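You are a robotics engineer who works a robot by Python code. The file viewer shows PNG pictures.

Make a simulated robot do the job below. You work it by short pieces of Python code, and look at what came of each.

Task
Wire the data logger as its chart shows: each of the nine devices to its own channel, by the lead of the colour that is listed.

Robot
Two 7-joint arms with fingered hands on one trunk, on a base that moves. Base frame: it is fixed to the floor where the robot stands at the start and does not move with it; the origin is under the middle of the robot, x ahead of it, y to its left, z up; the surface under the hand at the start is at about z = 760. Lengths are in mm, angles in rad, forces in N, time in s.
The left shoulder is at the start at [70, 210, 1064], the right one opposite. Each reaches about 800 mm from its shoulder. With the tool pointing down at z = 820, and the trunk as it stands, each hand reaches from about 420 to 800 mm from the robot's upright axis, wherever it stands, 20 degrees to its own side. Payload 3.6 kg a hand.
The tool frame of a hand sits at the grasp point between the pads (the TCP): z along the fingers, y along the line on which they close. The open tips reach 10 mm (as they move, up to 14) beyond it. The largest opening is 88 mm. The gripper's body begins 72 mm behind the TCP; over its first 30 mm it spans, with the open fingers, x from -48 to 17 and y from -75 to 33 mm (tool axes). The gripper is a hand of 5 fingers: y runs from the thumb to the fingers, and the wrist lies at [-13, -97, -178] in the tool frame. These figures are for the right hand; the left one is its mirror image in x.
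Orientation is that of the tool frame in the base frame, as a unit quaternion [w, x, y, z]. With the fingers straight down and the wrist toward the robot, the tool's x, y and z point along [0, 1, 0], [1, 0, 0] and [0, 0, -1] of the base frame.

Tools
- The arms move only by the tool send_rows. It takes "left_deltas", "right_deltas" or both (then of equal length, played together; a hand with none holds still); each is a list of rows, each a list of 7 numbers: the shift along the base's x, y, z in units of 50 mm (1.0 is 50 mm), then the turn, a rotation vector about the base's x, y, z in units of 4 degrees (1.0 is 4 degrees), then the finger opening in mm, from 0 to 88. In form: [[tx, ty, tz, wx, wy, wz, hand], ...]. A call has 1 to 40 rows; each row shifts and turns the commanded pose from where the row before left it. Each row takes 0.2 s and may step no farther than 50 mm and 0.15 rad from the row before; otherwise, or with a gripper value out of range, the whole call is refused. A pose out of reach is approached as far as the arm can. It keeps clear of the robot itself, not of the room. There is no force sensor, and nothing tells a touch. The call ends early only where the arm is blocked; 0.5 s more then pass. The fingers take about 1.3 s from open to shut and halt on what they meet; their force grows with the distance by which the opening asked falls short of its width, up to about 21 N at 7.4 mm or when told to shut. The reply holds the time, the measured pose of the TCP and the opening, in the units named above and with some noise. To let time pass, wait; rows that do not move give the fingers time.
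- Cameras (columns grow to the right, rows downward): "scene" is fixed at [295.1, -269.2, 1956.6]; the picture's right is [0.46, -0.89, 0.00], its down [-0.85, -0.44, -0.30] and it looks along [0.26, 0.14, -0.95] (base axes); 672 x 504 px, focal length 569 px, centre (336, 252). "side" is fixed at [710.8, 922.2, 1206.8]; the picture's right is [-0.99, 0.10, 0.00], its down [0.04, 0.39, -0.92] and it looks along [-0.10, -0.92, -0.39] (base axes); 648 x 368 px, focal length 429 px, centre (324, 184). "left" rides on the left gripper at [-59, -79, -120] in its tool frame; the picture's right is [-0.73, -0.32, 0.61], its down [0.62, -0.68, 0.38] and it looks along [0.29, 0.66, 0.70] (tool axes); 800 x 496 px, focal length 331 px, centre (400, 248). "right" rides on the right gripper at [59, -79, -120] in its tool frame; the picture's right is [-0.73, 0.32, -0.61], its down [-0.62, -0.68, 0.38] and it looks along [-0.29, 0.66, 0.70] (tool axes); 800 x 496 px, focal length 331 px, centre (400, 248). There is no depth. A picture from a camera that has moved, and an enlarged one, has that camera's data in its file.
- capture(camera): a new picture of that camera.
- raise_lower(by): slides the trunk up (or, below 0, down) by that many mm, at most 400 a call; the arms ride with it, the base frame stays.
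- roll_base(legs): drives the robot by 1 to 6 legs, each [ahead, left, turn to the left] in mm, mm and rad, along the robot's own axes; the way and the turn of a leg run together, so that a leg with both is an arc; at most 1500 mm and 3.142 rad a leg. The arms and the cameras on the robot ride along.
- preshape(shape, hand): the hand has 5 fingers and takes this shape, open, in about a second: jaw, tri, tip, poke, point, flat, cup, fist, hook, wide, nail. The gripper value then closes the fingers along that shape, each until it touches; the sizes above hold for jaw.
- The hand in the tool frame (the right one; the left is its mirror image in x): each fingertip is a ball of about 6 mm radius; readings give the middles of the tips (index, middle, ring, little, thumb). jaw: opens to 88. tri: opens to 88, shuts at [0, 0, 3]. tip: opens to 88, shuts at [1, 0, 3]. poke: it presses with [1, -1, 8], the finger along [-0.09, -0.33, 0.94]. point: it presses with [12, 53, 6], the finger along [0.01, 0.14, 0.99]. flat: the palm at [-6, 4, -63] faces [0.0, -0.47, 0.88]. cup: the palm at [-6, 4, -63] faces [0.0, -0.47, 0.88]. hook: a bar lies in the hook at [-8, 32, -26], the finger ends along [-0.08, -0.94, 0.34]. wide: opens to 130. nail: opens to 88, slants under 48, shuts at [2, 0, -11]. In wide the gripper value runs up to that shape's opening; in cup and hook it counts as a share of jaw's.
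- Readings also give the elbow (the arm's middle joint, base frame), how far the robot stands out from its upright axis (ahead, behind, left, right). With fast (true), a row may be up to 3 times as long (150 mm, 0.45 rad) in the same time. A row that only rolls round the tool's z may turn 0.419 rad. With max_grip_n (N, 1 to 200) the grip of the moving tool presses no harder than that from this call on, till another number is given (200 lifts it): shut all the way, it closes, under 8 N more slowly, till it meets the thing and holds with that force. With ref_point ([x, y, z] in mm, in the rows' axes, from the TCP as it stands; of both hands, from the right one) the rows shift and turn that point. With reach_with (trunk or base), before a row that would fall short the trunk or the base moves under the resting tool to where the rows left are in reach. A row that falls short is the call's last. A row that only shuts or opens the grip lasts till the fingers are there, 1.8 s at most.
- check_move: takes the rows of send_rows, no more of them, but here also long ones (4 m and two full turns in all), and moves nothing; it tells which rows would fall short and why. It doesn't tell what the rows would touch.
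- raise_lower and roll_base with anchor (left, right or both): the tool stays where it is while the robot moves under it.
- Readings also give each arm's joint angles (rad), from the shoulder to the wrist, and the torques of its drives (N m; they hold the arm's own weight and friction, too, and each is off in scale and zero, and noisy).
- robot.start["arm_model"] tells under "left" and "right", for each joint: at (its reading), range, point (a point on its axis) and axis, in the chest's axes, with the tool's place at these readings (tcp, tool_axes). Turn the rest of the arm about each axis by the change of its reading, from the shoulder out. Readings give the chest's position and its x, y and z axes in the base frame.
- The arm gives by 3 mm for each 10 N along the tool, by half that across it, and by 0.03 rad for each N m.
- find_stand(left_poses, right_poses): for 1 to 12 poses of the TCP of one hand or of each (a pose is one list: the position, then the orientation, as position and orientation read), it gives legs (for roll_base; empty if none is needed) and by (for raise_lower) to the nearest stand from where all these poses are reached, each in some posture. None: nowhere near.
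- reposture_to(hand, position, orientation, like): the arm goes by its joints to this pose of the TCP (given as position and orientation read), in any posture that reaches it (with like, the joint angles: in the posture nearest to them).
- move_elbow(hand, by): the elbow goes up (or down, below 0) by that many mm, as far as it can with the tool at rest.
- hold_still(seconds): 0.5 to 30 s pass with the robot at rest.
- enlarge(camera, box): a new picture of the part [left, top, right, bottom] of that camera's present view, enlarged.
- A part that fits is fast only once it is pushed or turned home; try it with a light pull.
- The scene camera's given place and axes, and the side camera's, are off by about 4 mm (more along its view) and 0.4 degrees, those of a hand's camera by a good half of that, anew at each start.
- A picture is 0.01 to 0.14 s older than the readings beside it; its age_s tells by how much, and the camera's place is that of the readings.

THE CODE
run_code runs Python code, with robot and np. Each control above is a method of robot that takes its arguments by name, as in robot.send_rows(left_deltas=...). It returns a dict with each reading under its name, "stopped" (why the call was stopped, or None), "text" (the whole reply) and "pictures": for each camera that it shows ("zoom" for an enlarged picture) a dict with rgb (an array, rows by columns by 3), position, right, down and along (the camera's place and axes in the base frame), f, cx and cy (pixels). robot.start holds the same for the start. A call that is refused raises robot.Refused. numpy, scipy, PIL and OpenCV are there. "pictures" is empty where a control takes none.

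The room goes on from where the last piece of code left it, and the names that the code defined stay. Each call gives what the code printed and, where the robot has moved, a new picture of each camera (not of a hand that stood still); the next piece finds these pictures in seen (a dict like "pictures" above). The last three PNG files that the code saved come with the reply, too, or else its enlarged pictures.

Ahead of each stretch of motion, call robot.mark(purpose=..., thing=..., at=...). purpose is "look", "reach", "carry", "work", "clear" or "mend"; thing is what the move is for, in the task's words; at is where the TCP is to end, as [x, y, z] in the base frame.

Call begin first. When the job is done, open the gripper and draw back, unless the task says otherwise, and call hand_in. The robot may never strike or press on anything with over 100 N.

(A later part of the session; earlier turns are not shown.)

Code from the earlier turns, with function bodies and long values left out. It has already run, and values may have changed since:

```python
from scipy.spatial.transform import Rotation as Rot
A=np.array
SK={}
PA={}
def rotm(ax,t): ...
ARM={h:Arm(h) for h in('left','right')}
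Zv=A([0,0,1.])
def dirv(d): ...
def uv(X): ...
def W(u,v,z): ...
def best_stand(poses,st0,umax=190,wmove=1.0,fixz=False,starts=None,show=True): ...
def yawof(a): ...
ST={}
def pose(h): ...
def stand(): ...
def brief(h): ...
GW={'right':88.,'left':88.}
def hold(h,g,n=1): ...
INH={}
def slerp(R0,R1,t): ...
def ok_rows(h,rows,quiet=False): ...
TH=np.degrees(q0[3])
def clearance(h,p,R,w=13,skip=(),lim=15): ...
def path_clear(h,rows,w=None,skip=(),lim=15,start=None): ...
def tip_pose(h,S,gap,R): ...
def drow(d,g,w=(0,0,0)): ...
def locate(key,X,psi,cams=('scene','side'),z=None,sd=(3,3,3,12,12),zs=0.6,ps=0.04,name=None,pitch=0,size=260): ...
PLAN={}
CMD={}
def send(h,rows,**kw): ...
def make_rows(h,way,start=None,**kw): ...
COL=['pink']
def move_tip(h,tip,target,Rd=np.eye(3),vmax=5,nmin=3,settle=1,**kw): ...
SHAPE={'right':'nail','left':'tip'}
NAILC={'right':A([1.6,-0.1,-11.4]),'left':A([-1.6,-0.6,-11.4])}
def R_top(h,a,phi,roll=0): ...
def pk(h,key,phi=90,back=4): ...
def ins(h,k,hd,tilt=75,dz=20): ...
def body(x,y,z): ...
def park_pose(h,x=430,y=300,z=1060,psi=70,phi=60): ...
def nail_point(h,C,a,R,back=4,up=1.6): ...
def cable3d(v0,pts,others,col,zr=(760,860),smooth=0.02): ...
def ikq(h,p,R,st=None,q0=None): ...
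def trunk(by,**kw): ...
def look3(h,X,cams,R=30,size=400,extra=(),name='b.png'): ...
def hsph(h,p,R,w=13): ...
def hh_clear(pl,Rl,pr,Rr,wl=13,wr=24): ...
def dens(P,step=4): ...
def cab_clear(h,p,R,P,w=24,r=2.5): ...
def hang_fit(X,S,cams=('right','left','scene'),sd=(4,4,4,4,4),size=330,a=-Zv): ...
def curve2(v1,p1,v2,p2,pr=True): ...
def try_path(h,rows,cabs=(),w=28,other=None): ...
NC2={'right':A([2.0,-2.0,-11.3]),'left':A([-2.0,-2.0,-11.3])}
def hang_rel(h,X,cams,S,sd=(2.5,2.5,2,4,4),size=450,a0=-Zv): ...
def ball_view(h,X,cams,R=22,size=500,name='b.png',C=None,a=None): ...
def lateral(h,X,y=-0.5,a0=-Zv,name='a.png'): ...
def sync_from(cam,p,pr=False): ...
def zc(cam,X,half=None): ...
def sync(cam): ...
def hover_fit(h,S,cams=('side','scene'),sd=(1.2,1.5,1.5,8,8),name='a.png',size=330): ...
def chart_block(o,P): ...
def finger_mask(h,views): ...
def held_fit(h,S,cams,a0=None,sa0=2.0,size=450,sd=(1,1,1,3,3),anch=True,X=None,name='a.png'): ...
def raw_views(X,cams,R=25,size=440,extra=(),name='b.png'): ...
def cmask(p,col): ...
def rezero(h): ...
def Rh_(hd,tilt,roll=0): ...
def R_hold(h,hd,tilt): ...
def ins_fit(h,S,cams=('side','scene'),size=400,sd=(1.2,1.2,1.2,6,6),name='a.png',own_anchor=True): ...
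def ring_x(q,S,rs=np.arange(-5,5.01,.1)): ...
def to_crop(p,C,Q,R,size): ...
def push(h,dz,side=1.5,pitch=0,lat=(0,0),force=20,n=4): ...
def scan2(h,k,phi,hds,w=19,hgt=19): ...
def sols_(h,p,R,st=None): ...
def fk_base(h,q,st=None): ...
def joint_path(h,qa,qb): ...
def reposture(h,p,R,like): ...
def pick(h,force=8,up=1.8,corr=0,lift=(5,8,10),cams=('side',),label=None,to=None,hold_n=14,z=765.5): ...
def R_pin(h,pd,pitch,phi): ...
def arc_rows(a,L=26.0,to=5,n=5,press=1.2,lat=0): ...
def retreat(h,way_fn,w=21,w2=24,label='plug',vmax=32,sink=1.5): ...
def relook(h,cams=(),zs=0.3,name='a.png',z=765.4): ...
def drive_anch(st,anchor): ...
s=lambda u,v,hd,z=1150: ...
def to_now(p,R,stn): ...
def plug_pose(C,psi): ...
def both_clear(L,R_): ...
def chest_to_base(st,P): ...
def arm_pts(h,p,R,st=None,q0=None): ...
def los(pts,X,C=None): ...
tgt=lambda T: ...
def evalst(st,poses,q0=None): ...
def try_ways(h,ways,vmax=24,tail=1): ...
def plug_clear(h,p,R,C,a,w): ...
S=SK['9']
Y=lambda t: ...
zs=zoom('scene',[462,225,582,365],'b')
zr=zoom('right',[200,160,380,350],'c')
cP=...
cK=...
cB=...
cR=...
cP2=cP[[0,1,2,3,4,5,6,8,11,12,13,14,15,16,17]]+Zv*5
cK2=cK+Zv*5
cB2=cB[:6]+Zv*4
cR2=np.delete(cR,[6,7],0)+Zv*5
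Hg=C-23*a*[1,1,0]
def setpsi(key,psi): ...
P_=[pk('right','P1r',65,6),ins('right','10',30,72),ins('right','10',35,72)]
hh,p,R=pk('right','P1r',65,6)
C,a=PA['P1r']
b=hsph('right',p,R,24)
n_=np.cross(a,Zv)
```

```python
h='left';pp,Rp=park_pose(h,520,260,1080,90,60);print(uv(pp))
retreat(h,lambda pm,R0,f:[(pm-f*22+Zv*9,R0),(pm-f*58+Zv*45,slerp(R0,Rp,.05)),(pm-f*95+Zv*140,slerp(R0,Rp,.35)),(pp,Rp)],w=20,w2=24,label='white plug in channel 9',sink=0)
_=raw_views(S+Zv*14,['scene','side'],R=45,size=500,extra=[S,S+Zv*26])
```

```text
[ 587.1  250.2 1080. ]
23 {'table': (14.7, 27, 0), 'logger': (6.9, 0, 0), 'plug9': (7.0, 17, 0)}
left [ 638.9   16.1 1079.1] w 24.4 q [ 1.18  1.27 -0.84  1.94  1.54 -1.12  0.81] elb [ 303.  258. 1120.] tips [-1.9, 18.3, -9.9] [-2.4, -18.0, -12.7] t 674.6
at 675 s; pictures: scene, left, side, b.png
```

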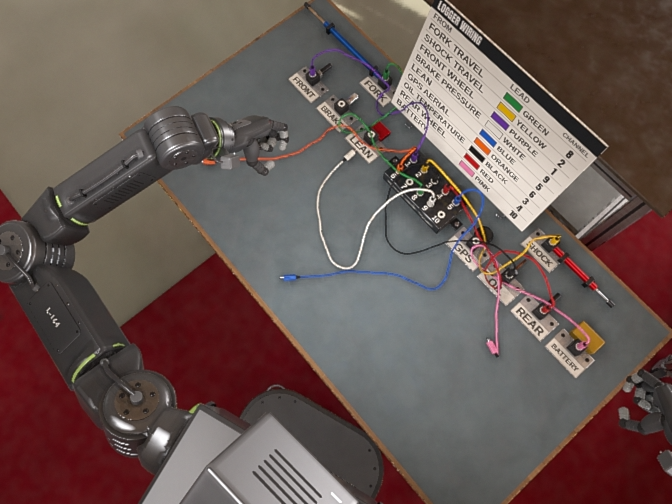

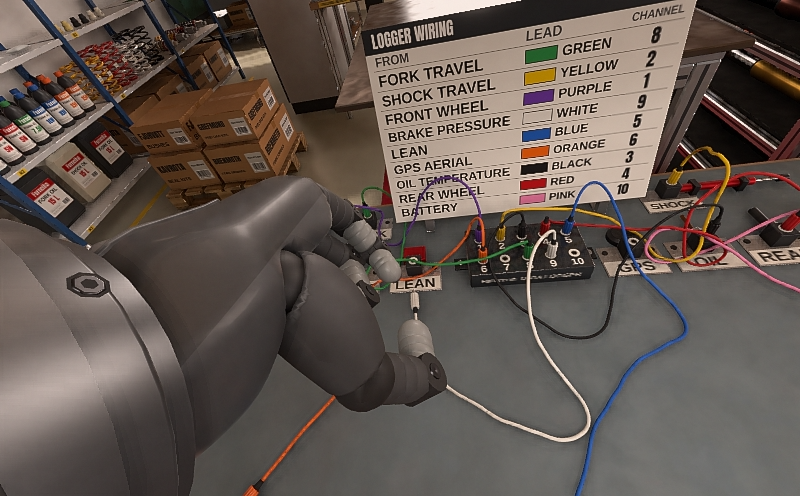

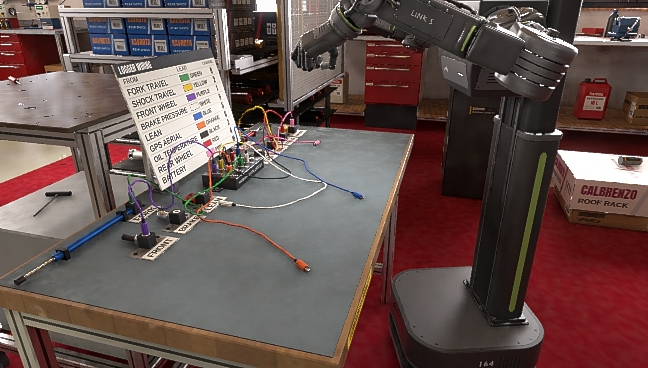

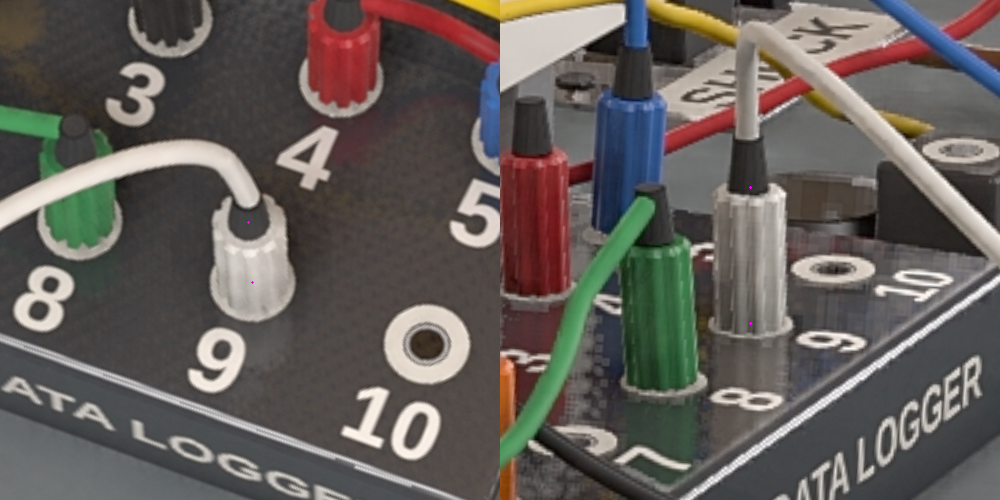

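```python
h='right';COL[0]='pink';S=SK['10'];rezero(h)
im=locate(('pink',1),PA['P1'][0],TH+75,cams=('scene','side'),name='a.png',size=330)
C,a=PA[('pink',1)];C=A([C[0],C[1],765.4]);a=a*[1,1,0];a/=np.linalg.norm(a);Hg=C-23*a;ps0=yawof(a)-TH
def comb(psi,up,b=-7):
    aa=dirv(TH+psi);R=R_top(h,aa,65);return (nail_point(h,Hg+23*aa,aa,R,b,up),R)
G,R=comb(ps0+8.5,18);p0,R0=CMD[h]
rows=make_rows(h,[(G+Zv*45,R),(G,R)],grip=24)+hold(h,24,1)
print(len(rows),path_clear(h,rows),clearance(h,*comb(ps0+18,3),w=24));try_path(h,rows,[cP2,cR2],24)
if ok_rows(h,rows):
    robot.mark(purpose='reach',thing='pink plug',at=comb(138,1.2,6)[0].tolist())
    send(h,rows);brief(h)
    PLAN[h]=dict(key=('pink',1),phi=65,roll=0,back=6,w=24)
    C2,a2=relook(h,cams=('side',))
```

```text
sync right [0.38 1.66 1.76] [-0.07  0.1   0.3 ]
('pink', 1) uv [ 730.2 -231.9  765.5] psi(table) 75.2 pitch -0.1 score 2.24 212 0.04
12 {} {'table': (2.6, 0)}
cables [(10.9, 0), (86.8, 2)] hands 462.4 {}
right [ 594.5 -475.5  773.2] w 24.1 q [ 0.12  0.83 -0.5   2.02  0.3  -1.04  1.39] elb [ 221. -663.  928.] tips [2.1, 17.7, -9.7] [2.1, -19.2, -12.0] t 678.5
relook shift [-0.8  0.9  0.4] dpsi 0.6 score 1.68
at 678 s; pictures: scene, right, side, a.png
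```

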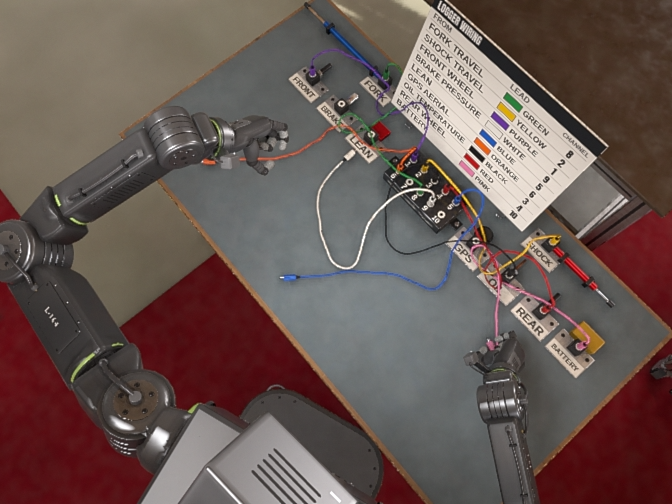

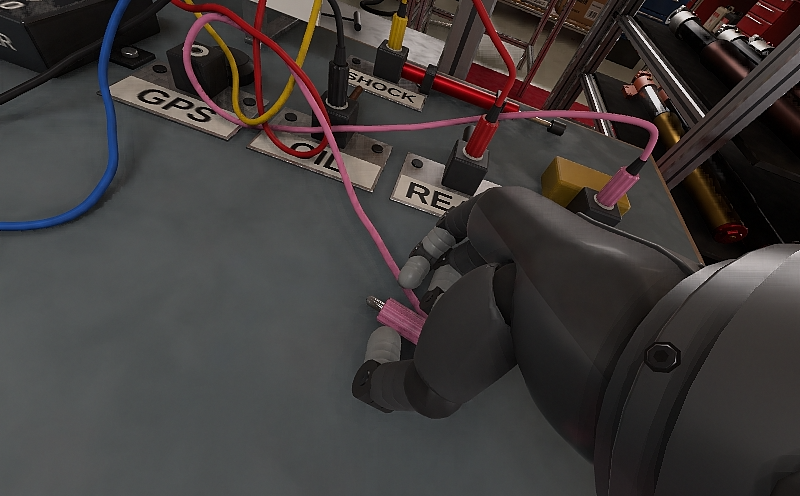

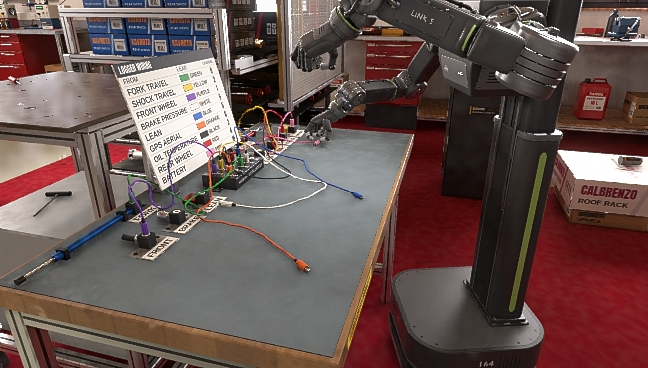

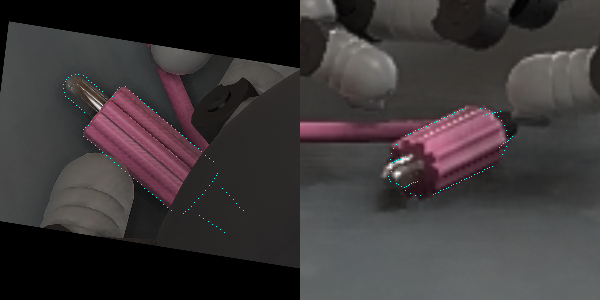

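```python
Hg=A([C2[0],C2[1],765.4])-23*a2*[1,1,0];ps0=yawof(a2)-TH
way=[comb(ps0+8.5,11),comb(ps0+11,6.5),comb(ps0+17,3.6)]+[comb(x,3.3) for x in np.linspace(ps0+24,146,7)]
p,R=CMD[h];rows=[]
for p1,R1 in way:
    rows.append(drow(p1-p,24,Rot.from_matrix(R1@R.T).as_rotvec()));p,R=p1,R1
rows+=hold(h,24,1);print(np.round(rows,2)[:,[0,1,2,5]])
if ok_rows(h,rows):
    send(h,rows);brief(h)
    aa=dirv(TH+138);im=locate(('pink',1),Hg+23*aa,TH+138,cams=('right','side'),name='a.png',size=400,sd=(4,4,3,15,15))
    _=raw_views(PA[('pink',1)][0],['right','side','scene'],R=45,size=400)
```

```text
[[-0.01  0.02 -0.14  0.14]
 [-0.03  0.01 -0.09  0.62]
 [-0.06  0.03 -0.06  1.5 ]
 [-0.08  0.02 -0.01  1.75]
 [-0.09  0.01  0.    1.92]
 [-0.09  0.    0.    1.92]
 [-0.09 -0.01  0.    1.92]
 [-0.09 -0.02  0.    1.92]
 [-0.08 -0.03  0.    1.92]
 [-0.08 -0.05  0.    1.92]
 [ 0.    0.    0.    0.  ]]
right [ 560.1 -476.4  758.8] w 23.9 q [ 0.46  1.03 -0.84  1.65  1.68 -0.8  -0.32] elb [ 262. -700.  990.] tips [2.5, 18.0, -11.2] [2.1, -19.2, -12.0] t 681.1
('pink', 1) uv [ 706.4 -237.4  765. ] psi(table) 132.0 pitch 0.1 score 1.75 181 0.05
at 681 s; pictures: scene, right, side, a.png, b.png
```

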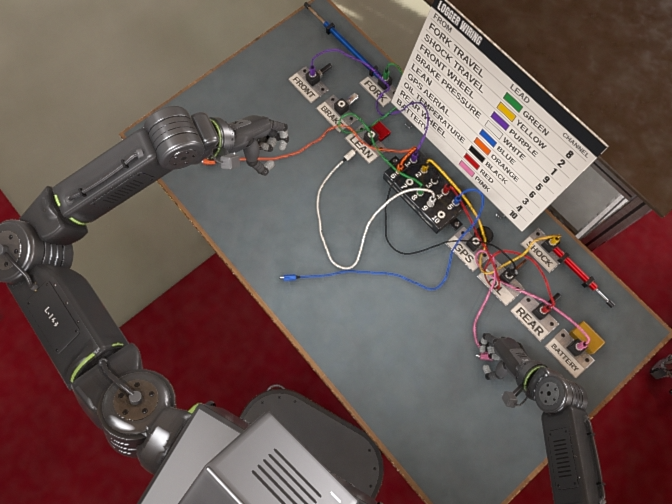

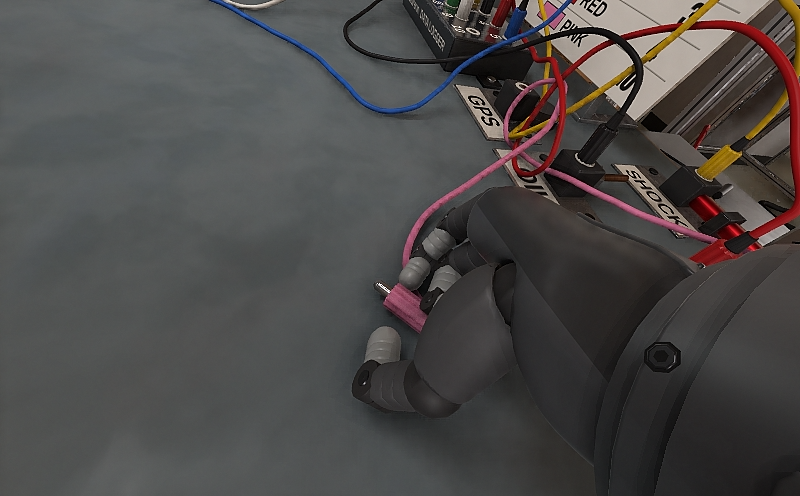

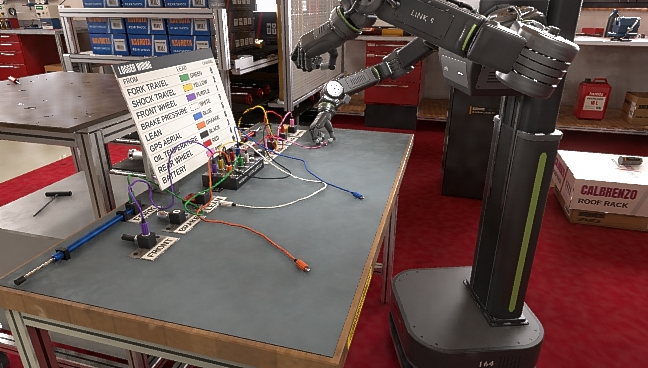

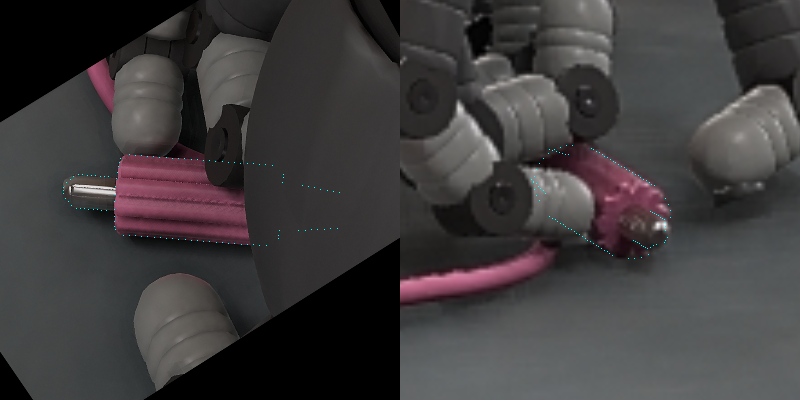

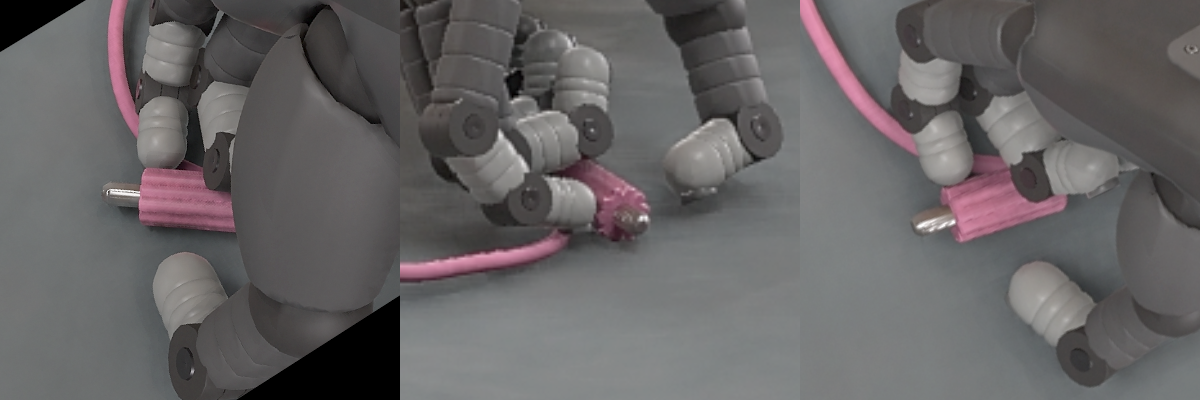

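```python
C,a=PA[('pink',1)];R=R_top(h,a*[1,1,0]/np.linalg.norm(a*[1,1,0]),65);G=nail_point(h,A([C[0],C[1],765.4]),a,R,6,12)
p0,R0=CMD[h]
rows=[drow(Zv*4,24),drow(Zv*3,24)]+make_rows(h,[(G,R)],start=(p0+Zv*7,R0),vmax=7,grip=24)+hold(h,24,1)
send(h,rows);brief(h)
im=locate(('pink',1),C,TH+132,cams=('right','side'),name='a.png',size=400,sd=(4,4,3,15,15))
_=raw_views(PA[('pink',1)][0],['right','side','scene'],R=45,size=400)
```

```text
right [ 569.  -486.8  766.4] w 24.1 q [ 0.42  1.1  -0.84  1.75  1.49 -0.64  0.04] elb [ 251. -712. 1007.] tips [1.3, 18.0, -10.5] [2.1, -19.2, -12.0] t 683.0
('pink', 1) uv [ 704.6 -241.6  765.3] psi(table) 90.1 pitch -1.2 score 1.91 202 0.05
at 683 s; pictures: scene, right, side, a.png, b.png
```

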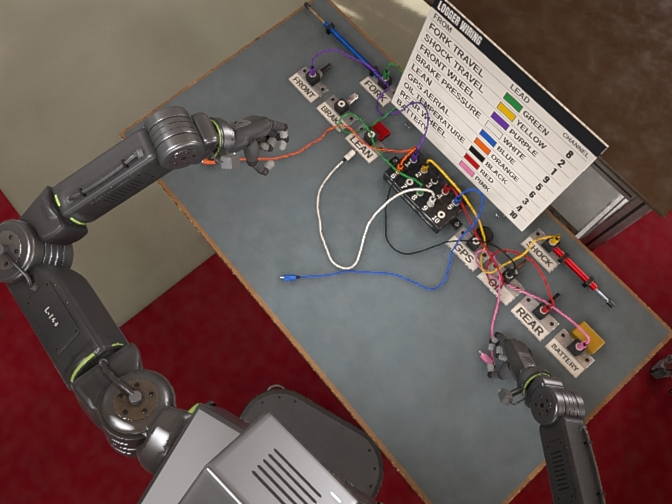

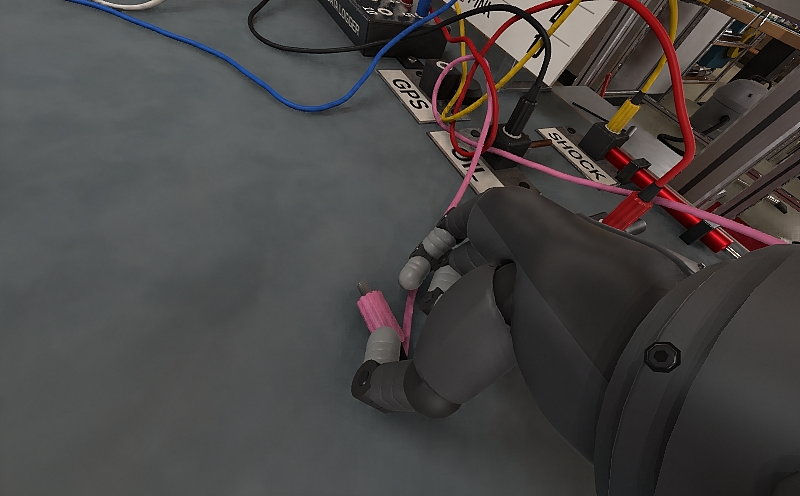

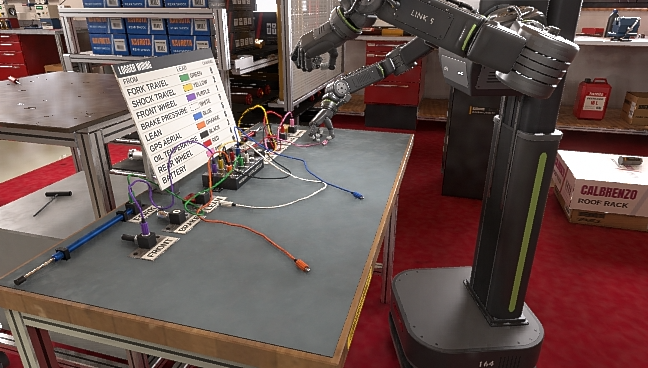

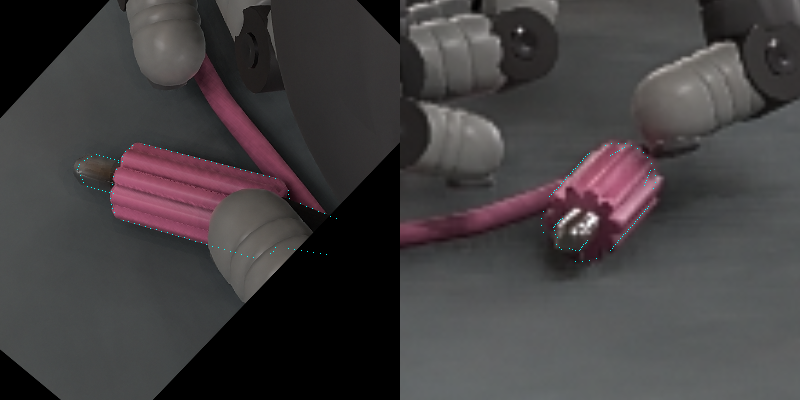

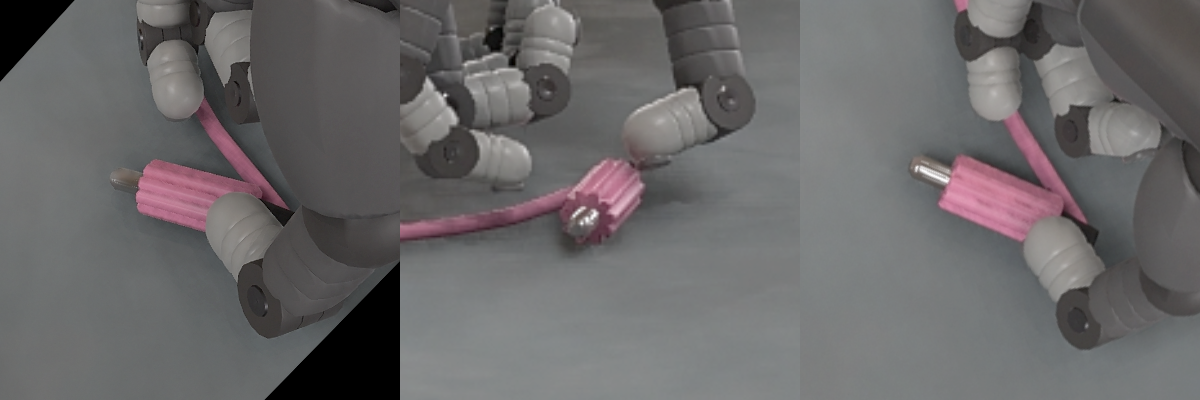

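```python
C,a=PA[('pink',1)];a=a*[1,1,0];a/=np.linalg.norm(a);Hg=A([C[0],C[1],765.4])-23*a
IT=A([2,18,-10.])
def itp(th,z,psi,r=35):
    R=R_top(h,dirv(TH+psi),65);X=Hg+r*dirv(TH+th);X[2]=z;return X-R@IT,R
rezero(h)
way=[itp(66,777,130),itp(68,772.5,130),itp(75,770.4,131)]+[itp(t,770.3,q) for t,q in zip(np.linspace(82,128,7),np.linspace(133,152,7))]
p,R=CMD[h];rows=[]
for p1,R1 in way:
    rows.append(drow(p1-p,24,Rot.from_matrix(R1@R.T).as_rotvec()));p,R=p1,R1
rows+=hold(h,24,1);print(np.round(rows,2)[:,[0,1,2,5]],clearance(h,*way[-1],w=24))
if ok_rows(h,rows):
    robot.mark(purpose='mend',thing='pink plug',at=way[-1][0].tolist())
    send(h,rows);brief(h);p,R=pose(h);print((p+A(ST[h+'_fingertips'])@R.T)[[0,4],2])
    aa=dirv(TH+145);im=locate(('pink',1),Hg+23*aa,TH+145,cams=('right','side'),name='a.png',size=400,sd=(4,4,3,15,15))
    _=raw_views(PA[('pink',1)][0],['right','side','scene'],R=45,size=400)
```

```text
sync right [0. 0. 0.] [ 0. -0.  0.]
[[-0.11 -0.   -0.02 -0.51]
 [-0.02  0.02 -0.09  0.  ]
 [-0.06  0.05 -0.04  0.25]
 [-0.07  0.03 -0.    0.5 ]
 [-0.08  0.02  0.    0.79]
 [-0.08  0.01  0.    0.79]
 [-0.08 -0.    0.    0.79]
 [-0.09 -0.01  0.    0.79]
 [-0.08 -0.03  0.    0.79]
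 [-0.08 -0.04  0.    0.79]
 [ 0.    0.    0.    0.  ]] {'table': (5.6, 0)}
right [ 531.6 -483.7  759.4] w 24.5 q [ 0.44  1.09 -0.85  1.69  1.77 -0.83 -0.46] elb [ 254. -711. 1006.] tips [1.3, 18.0, -10.5] [2.1, -19.2, -12.0] t 686.0
[769.31788213 771.35365758]
('pink', 1) uv [ 682.4 -250.6  765.4] psi(table) 144.0 pitch 1.6 score 1.59 172 0.05
at 686 s; pictures: scene, right, side, a.png, b.png
```

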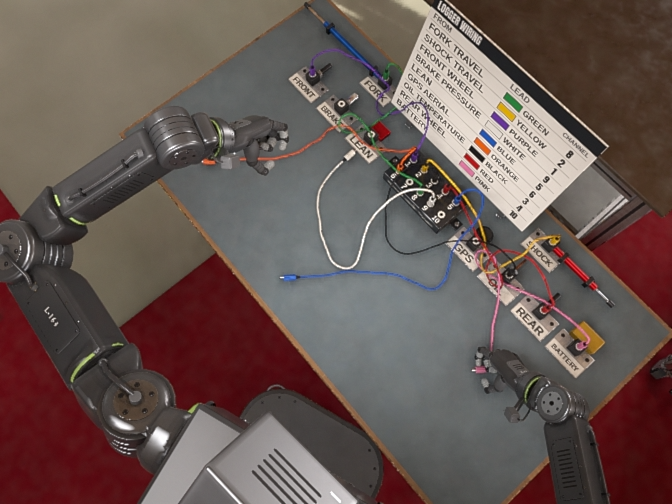

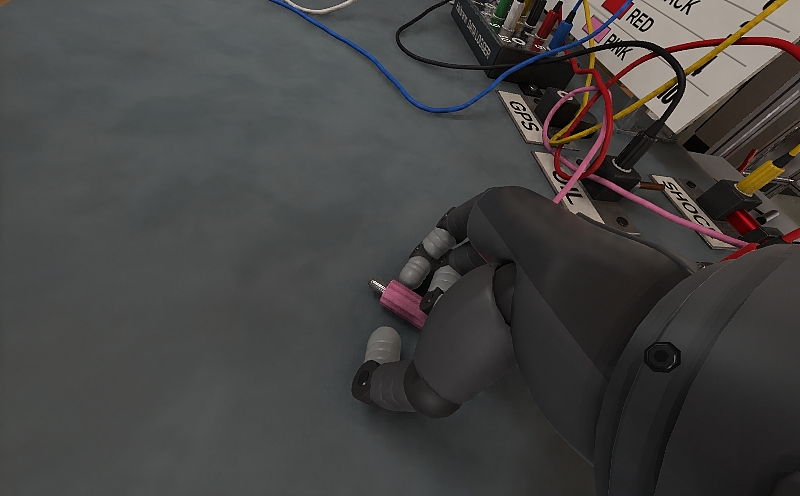

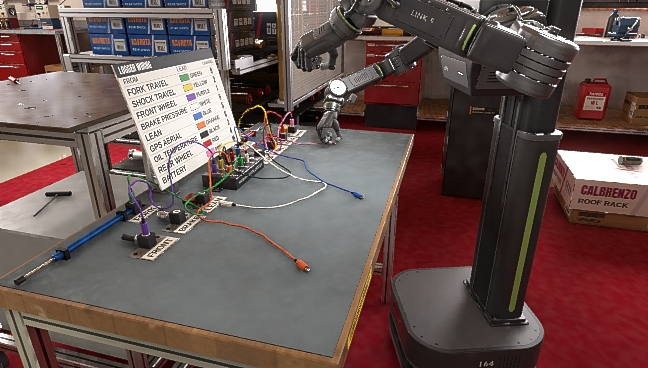

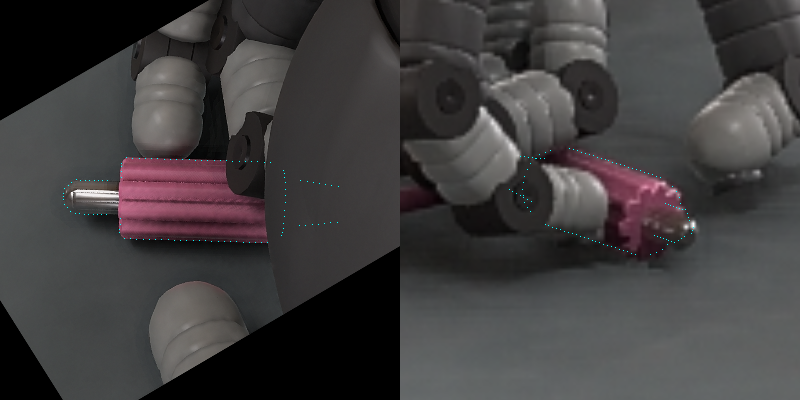

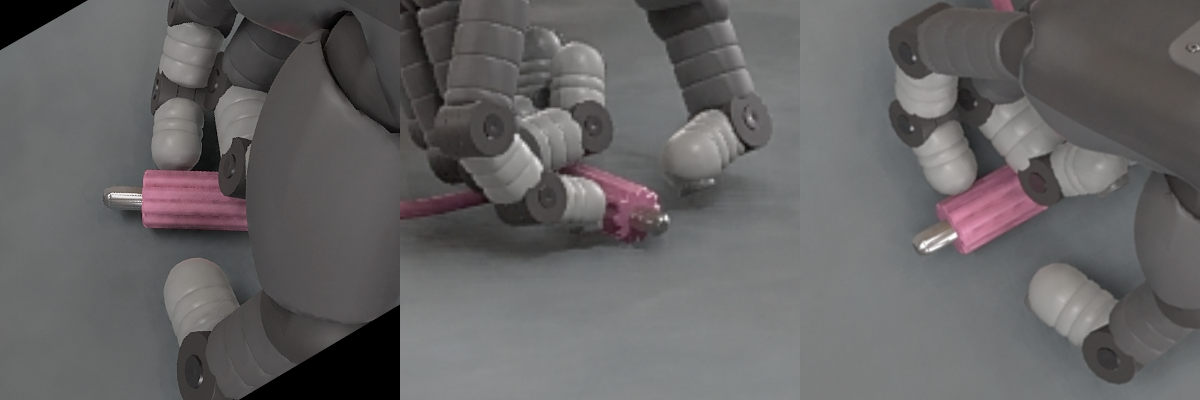

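```python
PLAN[h]=dict(key=('pink',1),phi=65,roll=0,back=5.5,w=24)
C2,a2=relook(h,cams=('side',),name='c.png')
robot.mark(purpose='reach',thing='pink plug',at=nail_point(h,C2,a2,R_top(h,a2,65),5.5,1.2).tolist())
out=pick(h,label='pink plug',to='10',up=1.2)
_=raw_views(out[0],['right','side','scene'],R=45,size=400)
```

```text
relook shift [ 0.4 -0.3 -0. ] dpsi -1.3 score 1.44
sync right [0. 0. 0.] [-0. -0.  0.]
closed err [ 0.26  1.14 -1.39] z [765.7 766.6] dF [-0.7 -0.3  3.8]
right [ 542.4 -487.   754.3] w 10.8 q [ 0.41  1.11 -0.85  1.72  1.69 -0.71 -0.28] elb [ 246. -712. 1010.] tips [3.2, 9.8, -11.2] [1.6, -13.0, -12.7] t 688.4
c [ 6.49 -2.84 -7.32] phi 64.4 ay -2.8 along 5.69 out 1.87 score 1.71
at 690 s; pictures: scene, right, side, c.png, a.png, b.png
```

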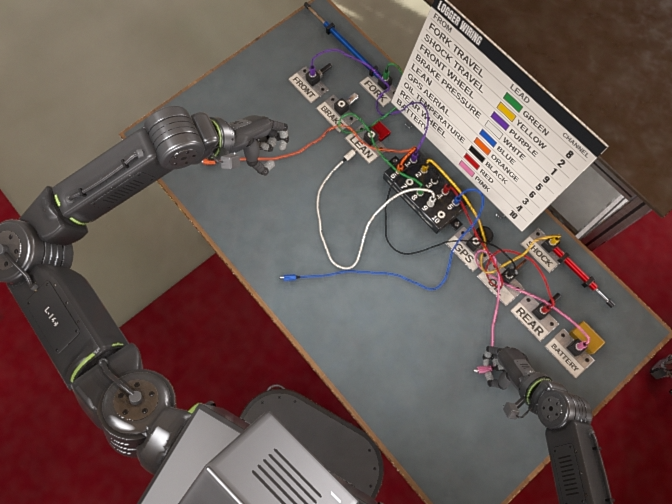

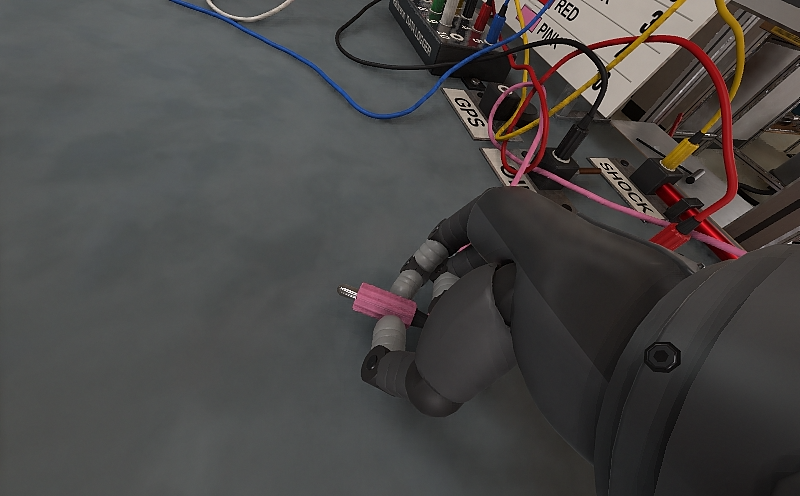

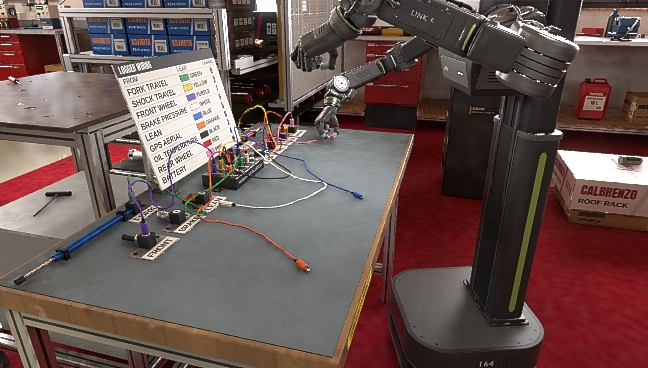

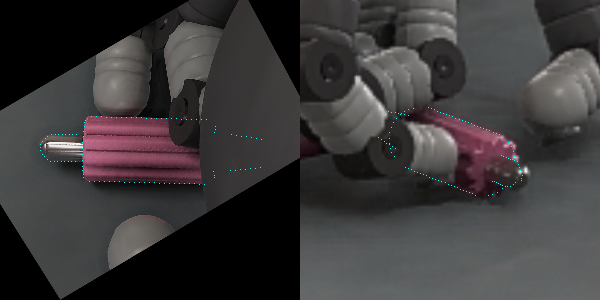

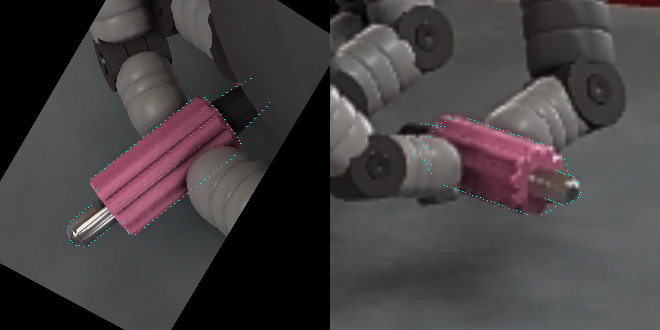

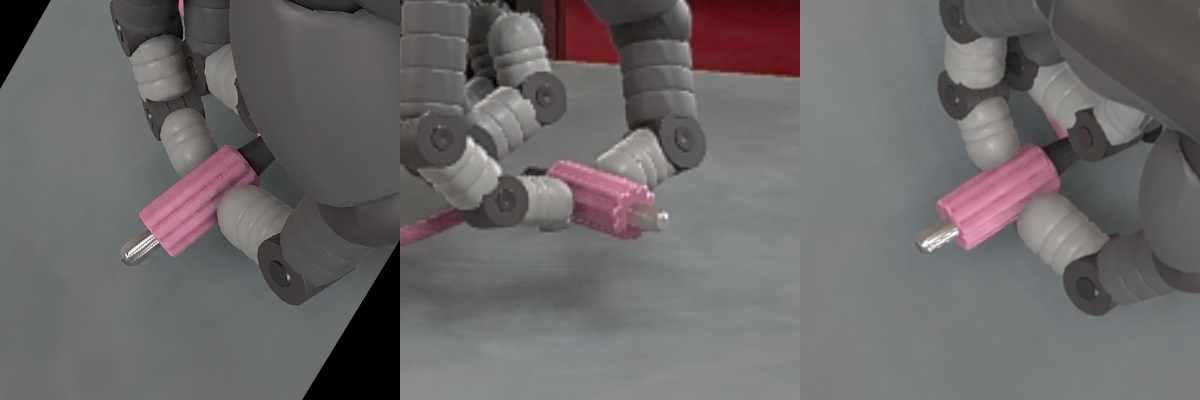

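```python
hd=32;Ri=R_hold(h,hd,70);c,at=INH[h]
def Rpt(psi,t):
    aa=dirv(TH+psi);return rotm(np.cross(Zv,aa),np.radians(t))@R_top(h,aa,65)
def at_plug(u,v,z,R): return (W(u,v,z)-R@c,R)
print(np.round(Rpt(212,90)@at,2),np.round(Ri@at,2),np.degrees(Rot.from_matrix(Rpt(212,90)@Ri.T).magnitude()))
Gi=tip_pose(h,S,7,Ri)
way=[at_plug(668,-200,815,Rpt(165,8)),at_plug(668,-125,845,Rpt(188,35)),at_plug(700,-45,868,Rpt(205,68)),at_plug(770,22,872,Ri),(Gi+Zv*28-dirv(TH+hd)*10,Ri),(Gi,Ri)]
rows=make_rows(h,way,vmax=22)+hold(h,0,2);print(len(rows));try_path(h,rows,[cK2,cB2,cR2],10)
r=robot.check_move(right_deltas=rows);print(r['text'][:600])
```

```text
[ 0.02 -0.05 -1.  ] [ 0.   -0.01 -1.  ] 2.07204738907686
27
cables [(32.0, 20), (24.5, 20), (44.7, 19)] hands 299.1 {'plug9': (11.7, 0, 24)}
every row is in reach
right fingertips at the last pose, as now bent (base frame): [[797.0, -259.0, 825.0], [768.0, -275.0, 850.0], [770.0, -278.0, 865.0], [770.0, -279.0, 876.0], [799.0, -280.0, 826.0]]
at 690 s; pictures: scene, side
```

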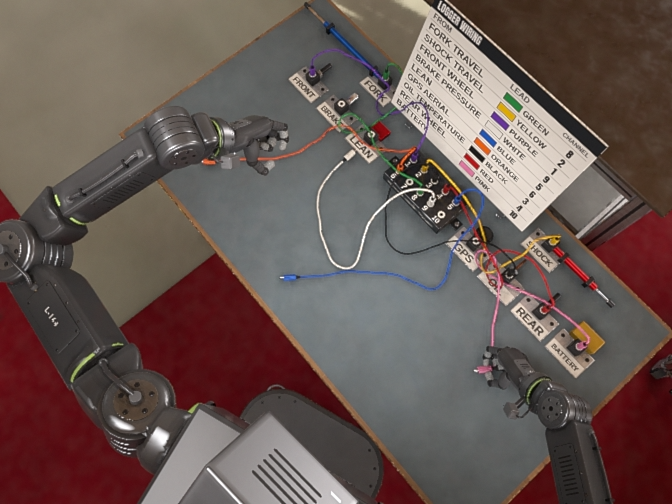

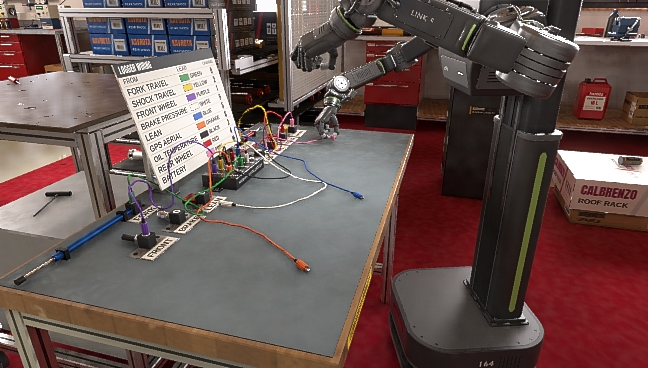

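```python
robot.mark(purpose='carry',thing='pink plug',at=Gi[0].tolist() if isinstance(Gi,tuple) else Gi.tolist())
send(h,rows);brief(h)
d,a=ins_fit(h,S,cams=('side',))
_=raw_views(S+Zv*18,['right','side','scene'],R=45,size=420)
```

```text
right [ 808.6 -264.3  822.7] w 5.4 q [ 0.89  0.31 -1.07  1.01  1.91 -0.36 -2.36] elb [ 418. -521.  965.] tips [3.3, 7.0, -10.2] [1.2, -11.5, -10.4] t 695.5
own ring [ 0.5 -0.3 -0.3] 0.6;  ring side [-0.3 -0.2  0. ] 0.3;
c [ 6.35 -3.   -6.74] phi 67.3 ay -5.4 along 5.2 out 1.7 score 1.92
tip-socket [-1.48 -1.04  3.23] tilt [-0.2 -4.5]
at 695 s; pictures: scene, right, side, a.png, b.png
```

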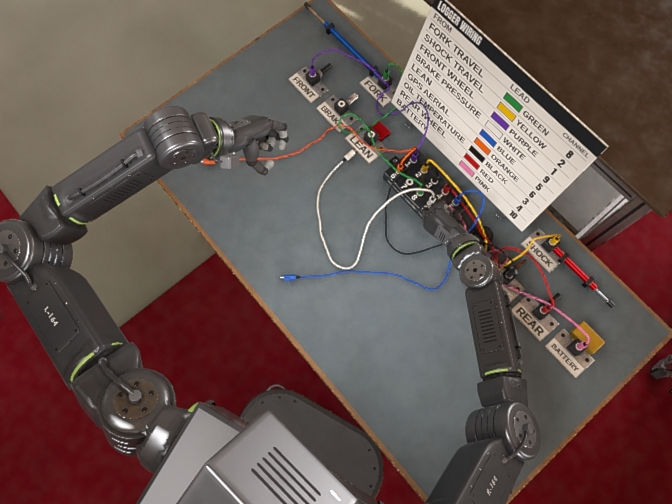

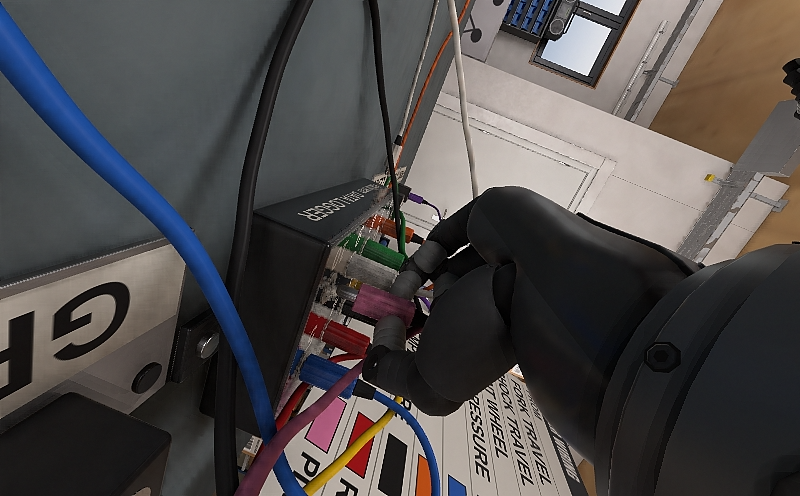

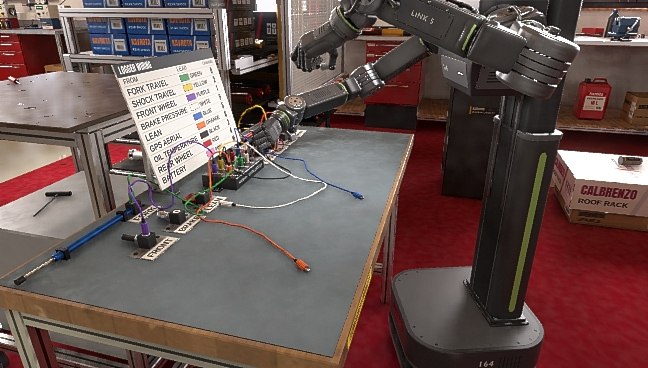

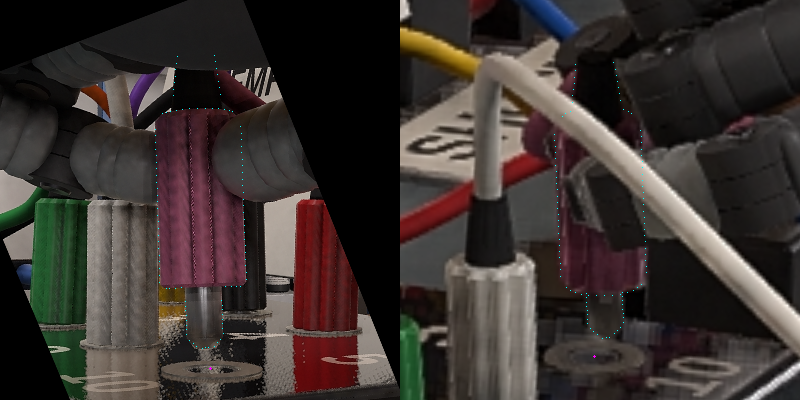

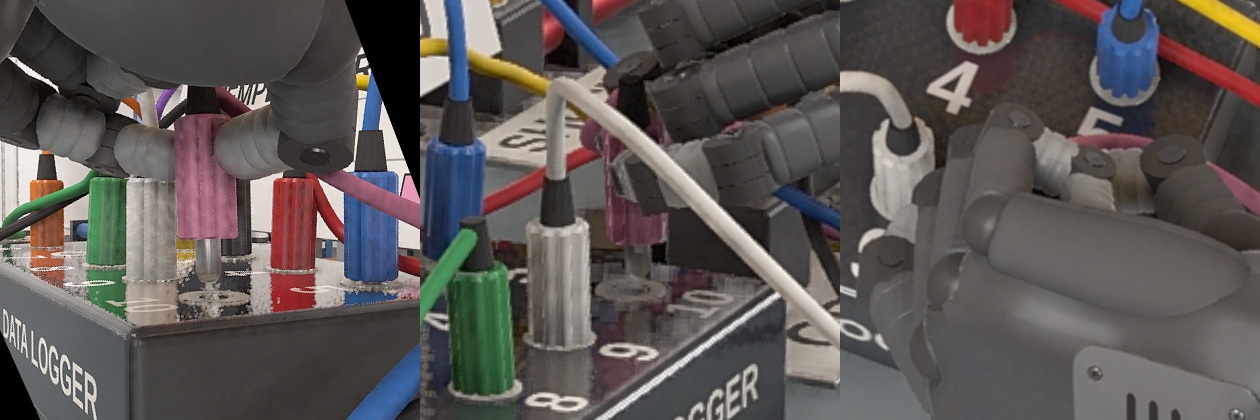

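```python
robot.mark(purpose='work',thing='pink plug into channel 10',at=(pose(h)[0]-Zv*18).tolist())
w_=np.cross(a,-Zv);Rd=Rot.from_rotvec(w_*0.75).as_matrix()
move_tip(h,S+d,S+Zv*1.2,Rd,settle=0)
send(h,[drow(-Zv*2,0)]*2+hold(h,0,2));brief(h)
d,a=ins_fit(h,S,cams=('side',))
_=raw_views(S+Zv*14,['right','side'],R=28,size=620,extra=[S,S+Zv*26,S+Zv*30])
```

```text
right [ 811.  -264.4  816.4] w 4.9 q [ 0.82  0.26 -0.93  0.95  1.99 -0.41 -2.55] elb [ 406. -506.  950.] tips [3.3, 8.4, -9.9] [-0.1, -10.3, -12.2] t 698.0
own ring [ 1.3 -0.7  0.2] 0.44;  ring side [-0.1 -0.1  0. ] 0.22;
c [ 5.21 -2.18 -6.62] phi 67.2 ay -8.0 along 5.17 out 2.65 score 1.67
tip-socket [ 0.26  0.77 -2.45] tilt [ 1.4 -3.6]
at 698 s; pictures: scene, right, side, a.png, b.png
```

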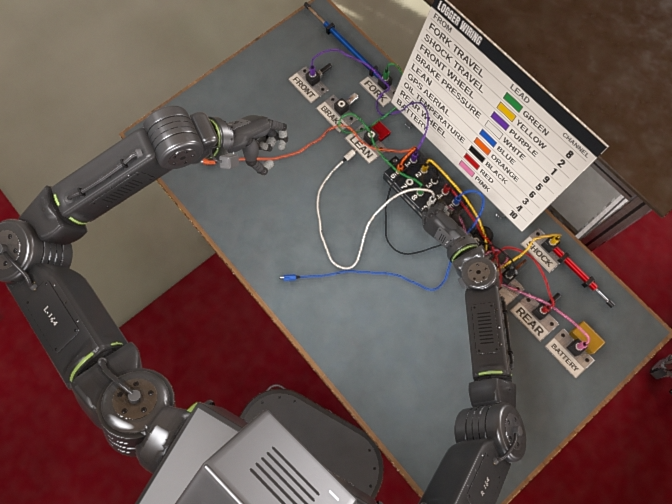

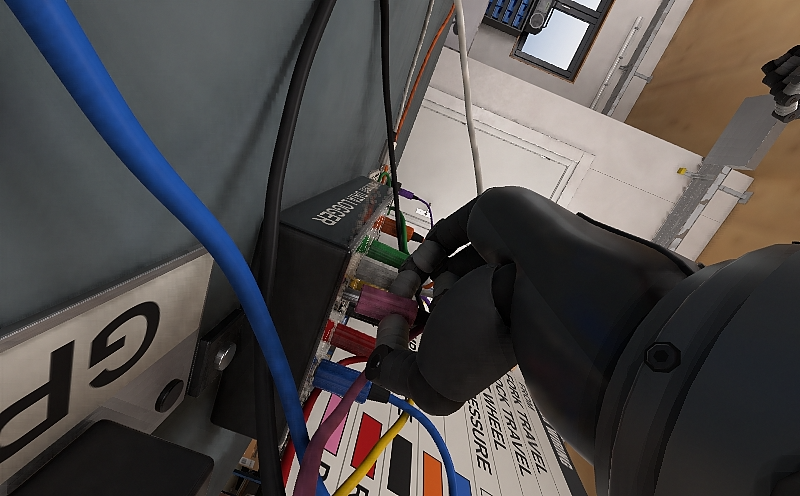

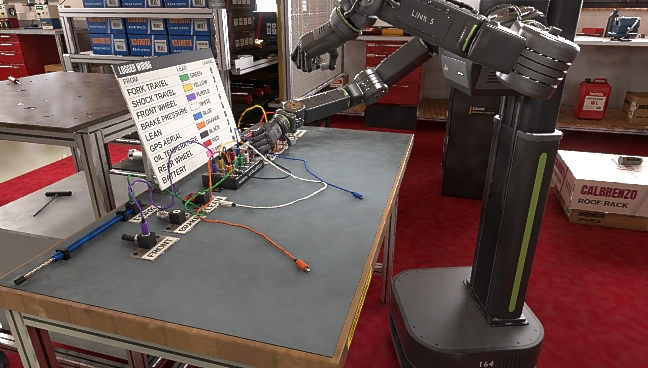

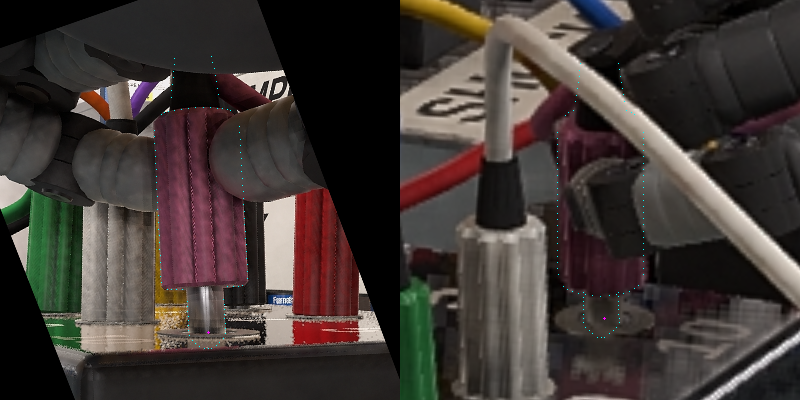

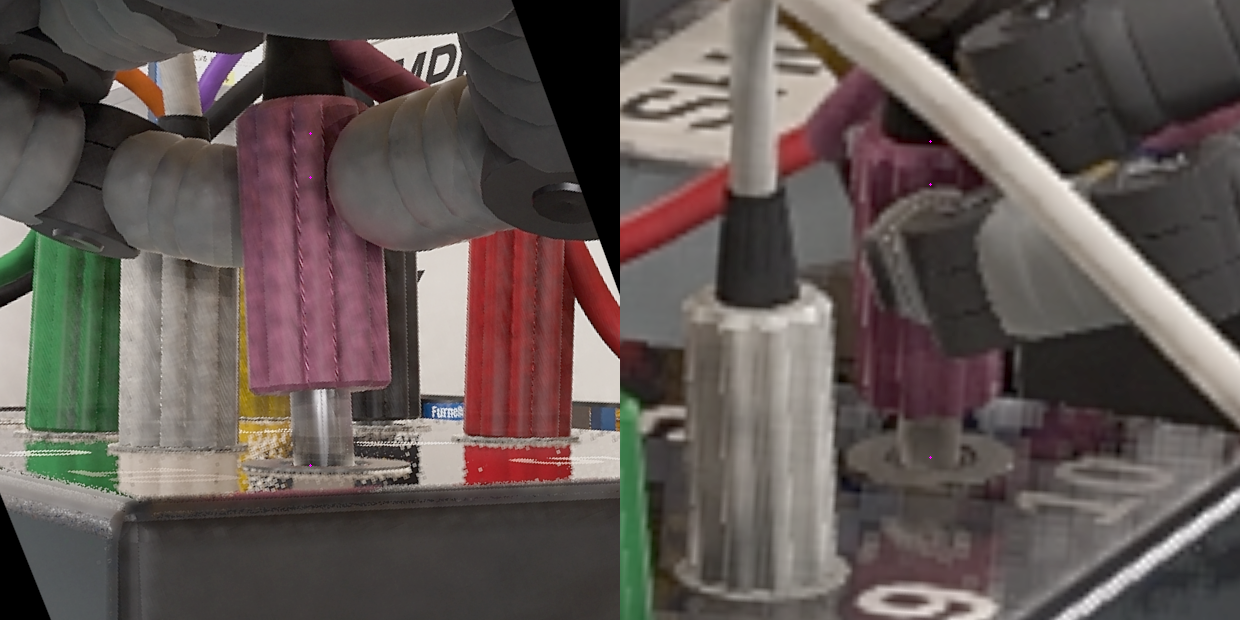

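```python
push(h,9,side=0,lat=(1.0,-2.4),n=5,force=17)
brief(h)
_=raw_views(S+Zv*14,['right','side'],R=28,size=620,extra=[S,S+Zv*26,S+Zv*30])
```

```text
dF [-1.5  0.1  9.4] [-1.15  1.5   1.8 ]
right [ 809.  -267.7  812.4] w 5.4 q [ 0.81  0.25 -0.9   0.93  2.   -0.43 -2.59] elb [ 406. -505.  948.] tips [3.3, 8.4, -9.9] [-0.1, -10.3, -12.2] t 699.5
at 700 s; pictures: scene, right, side, b.png
```

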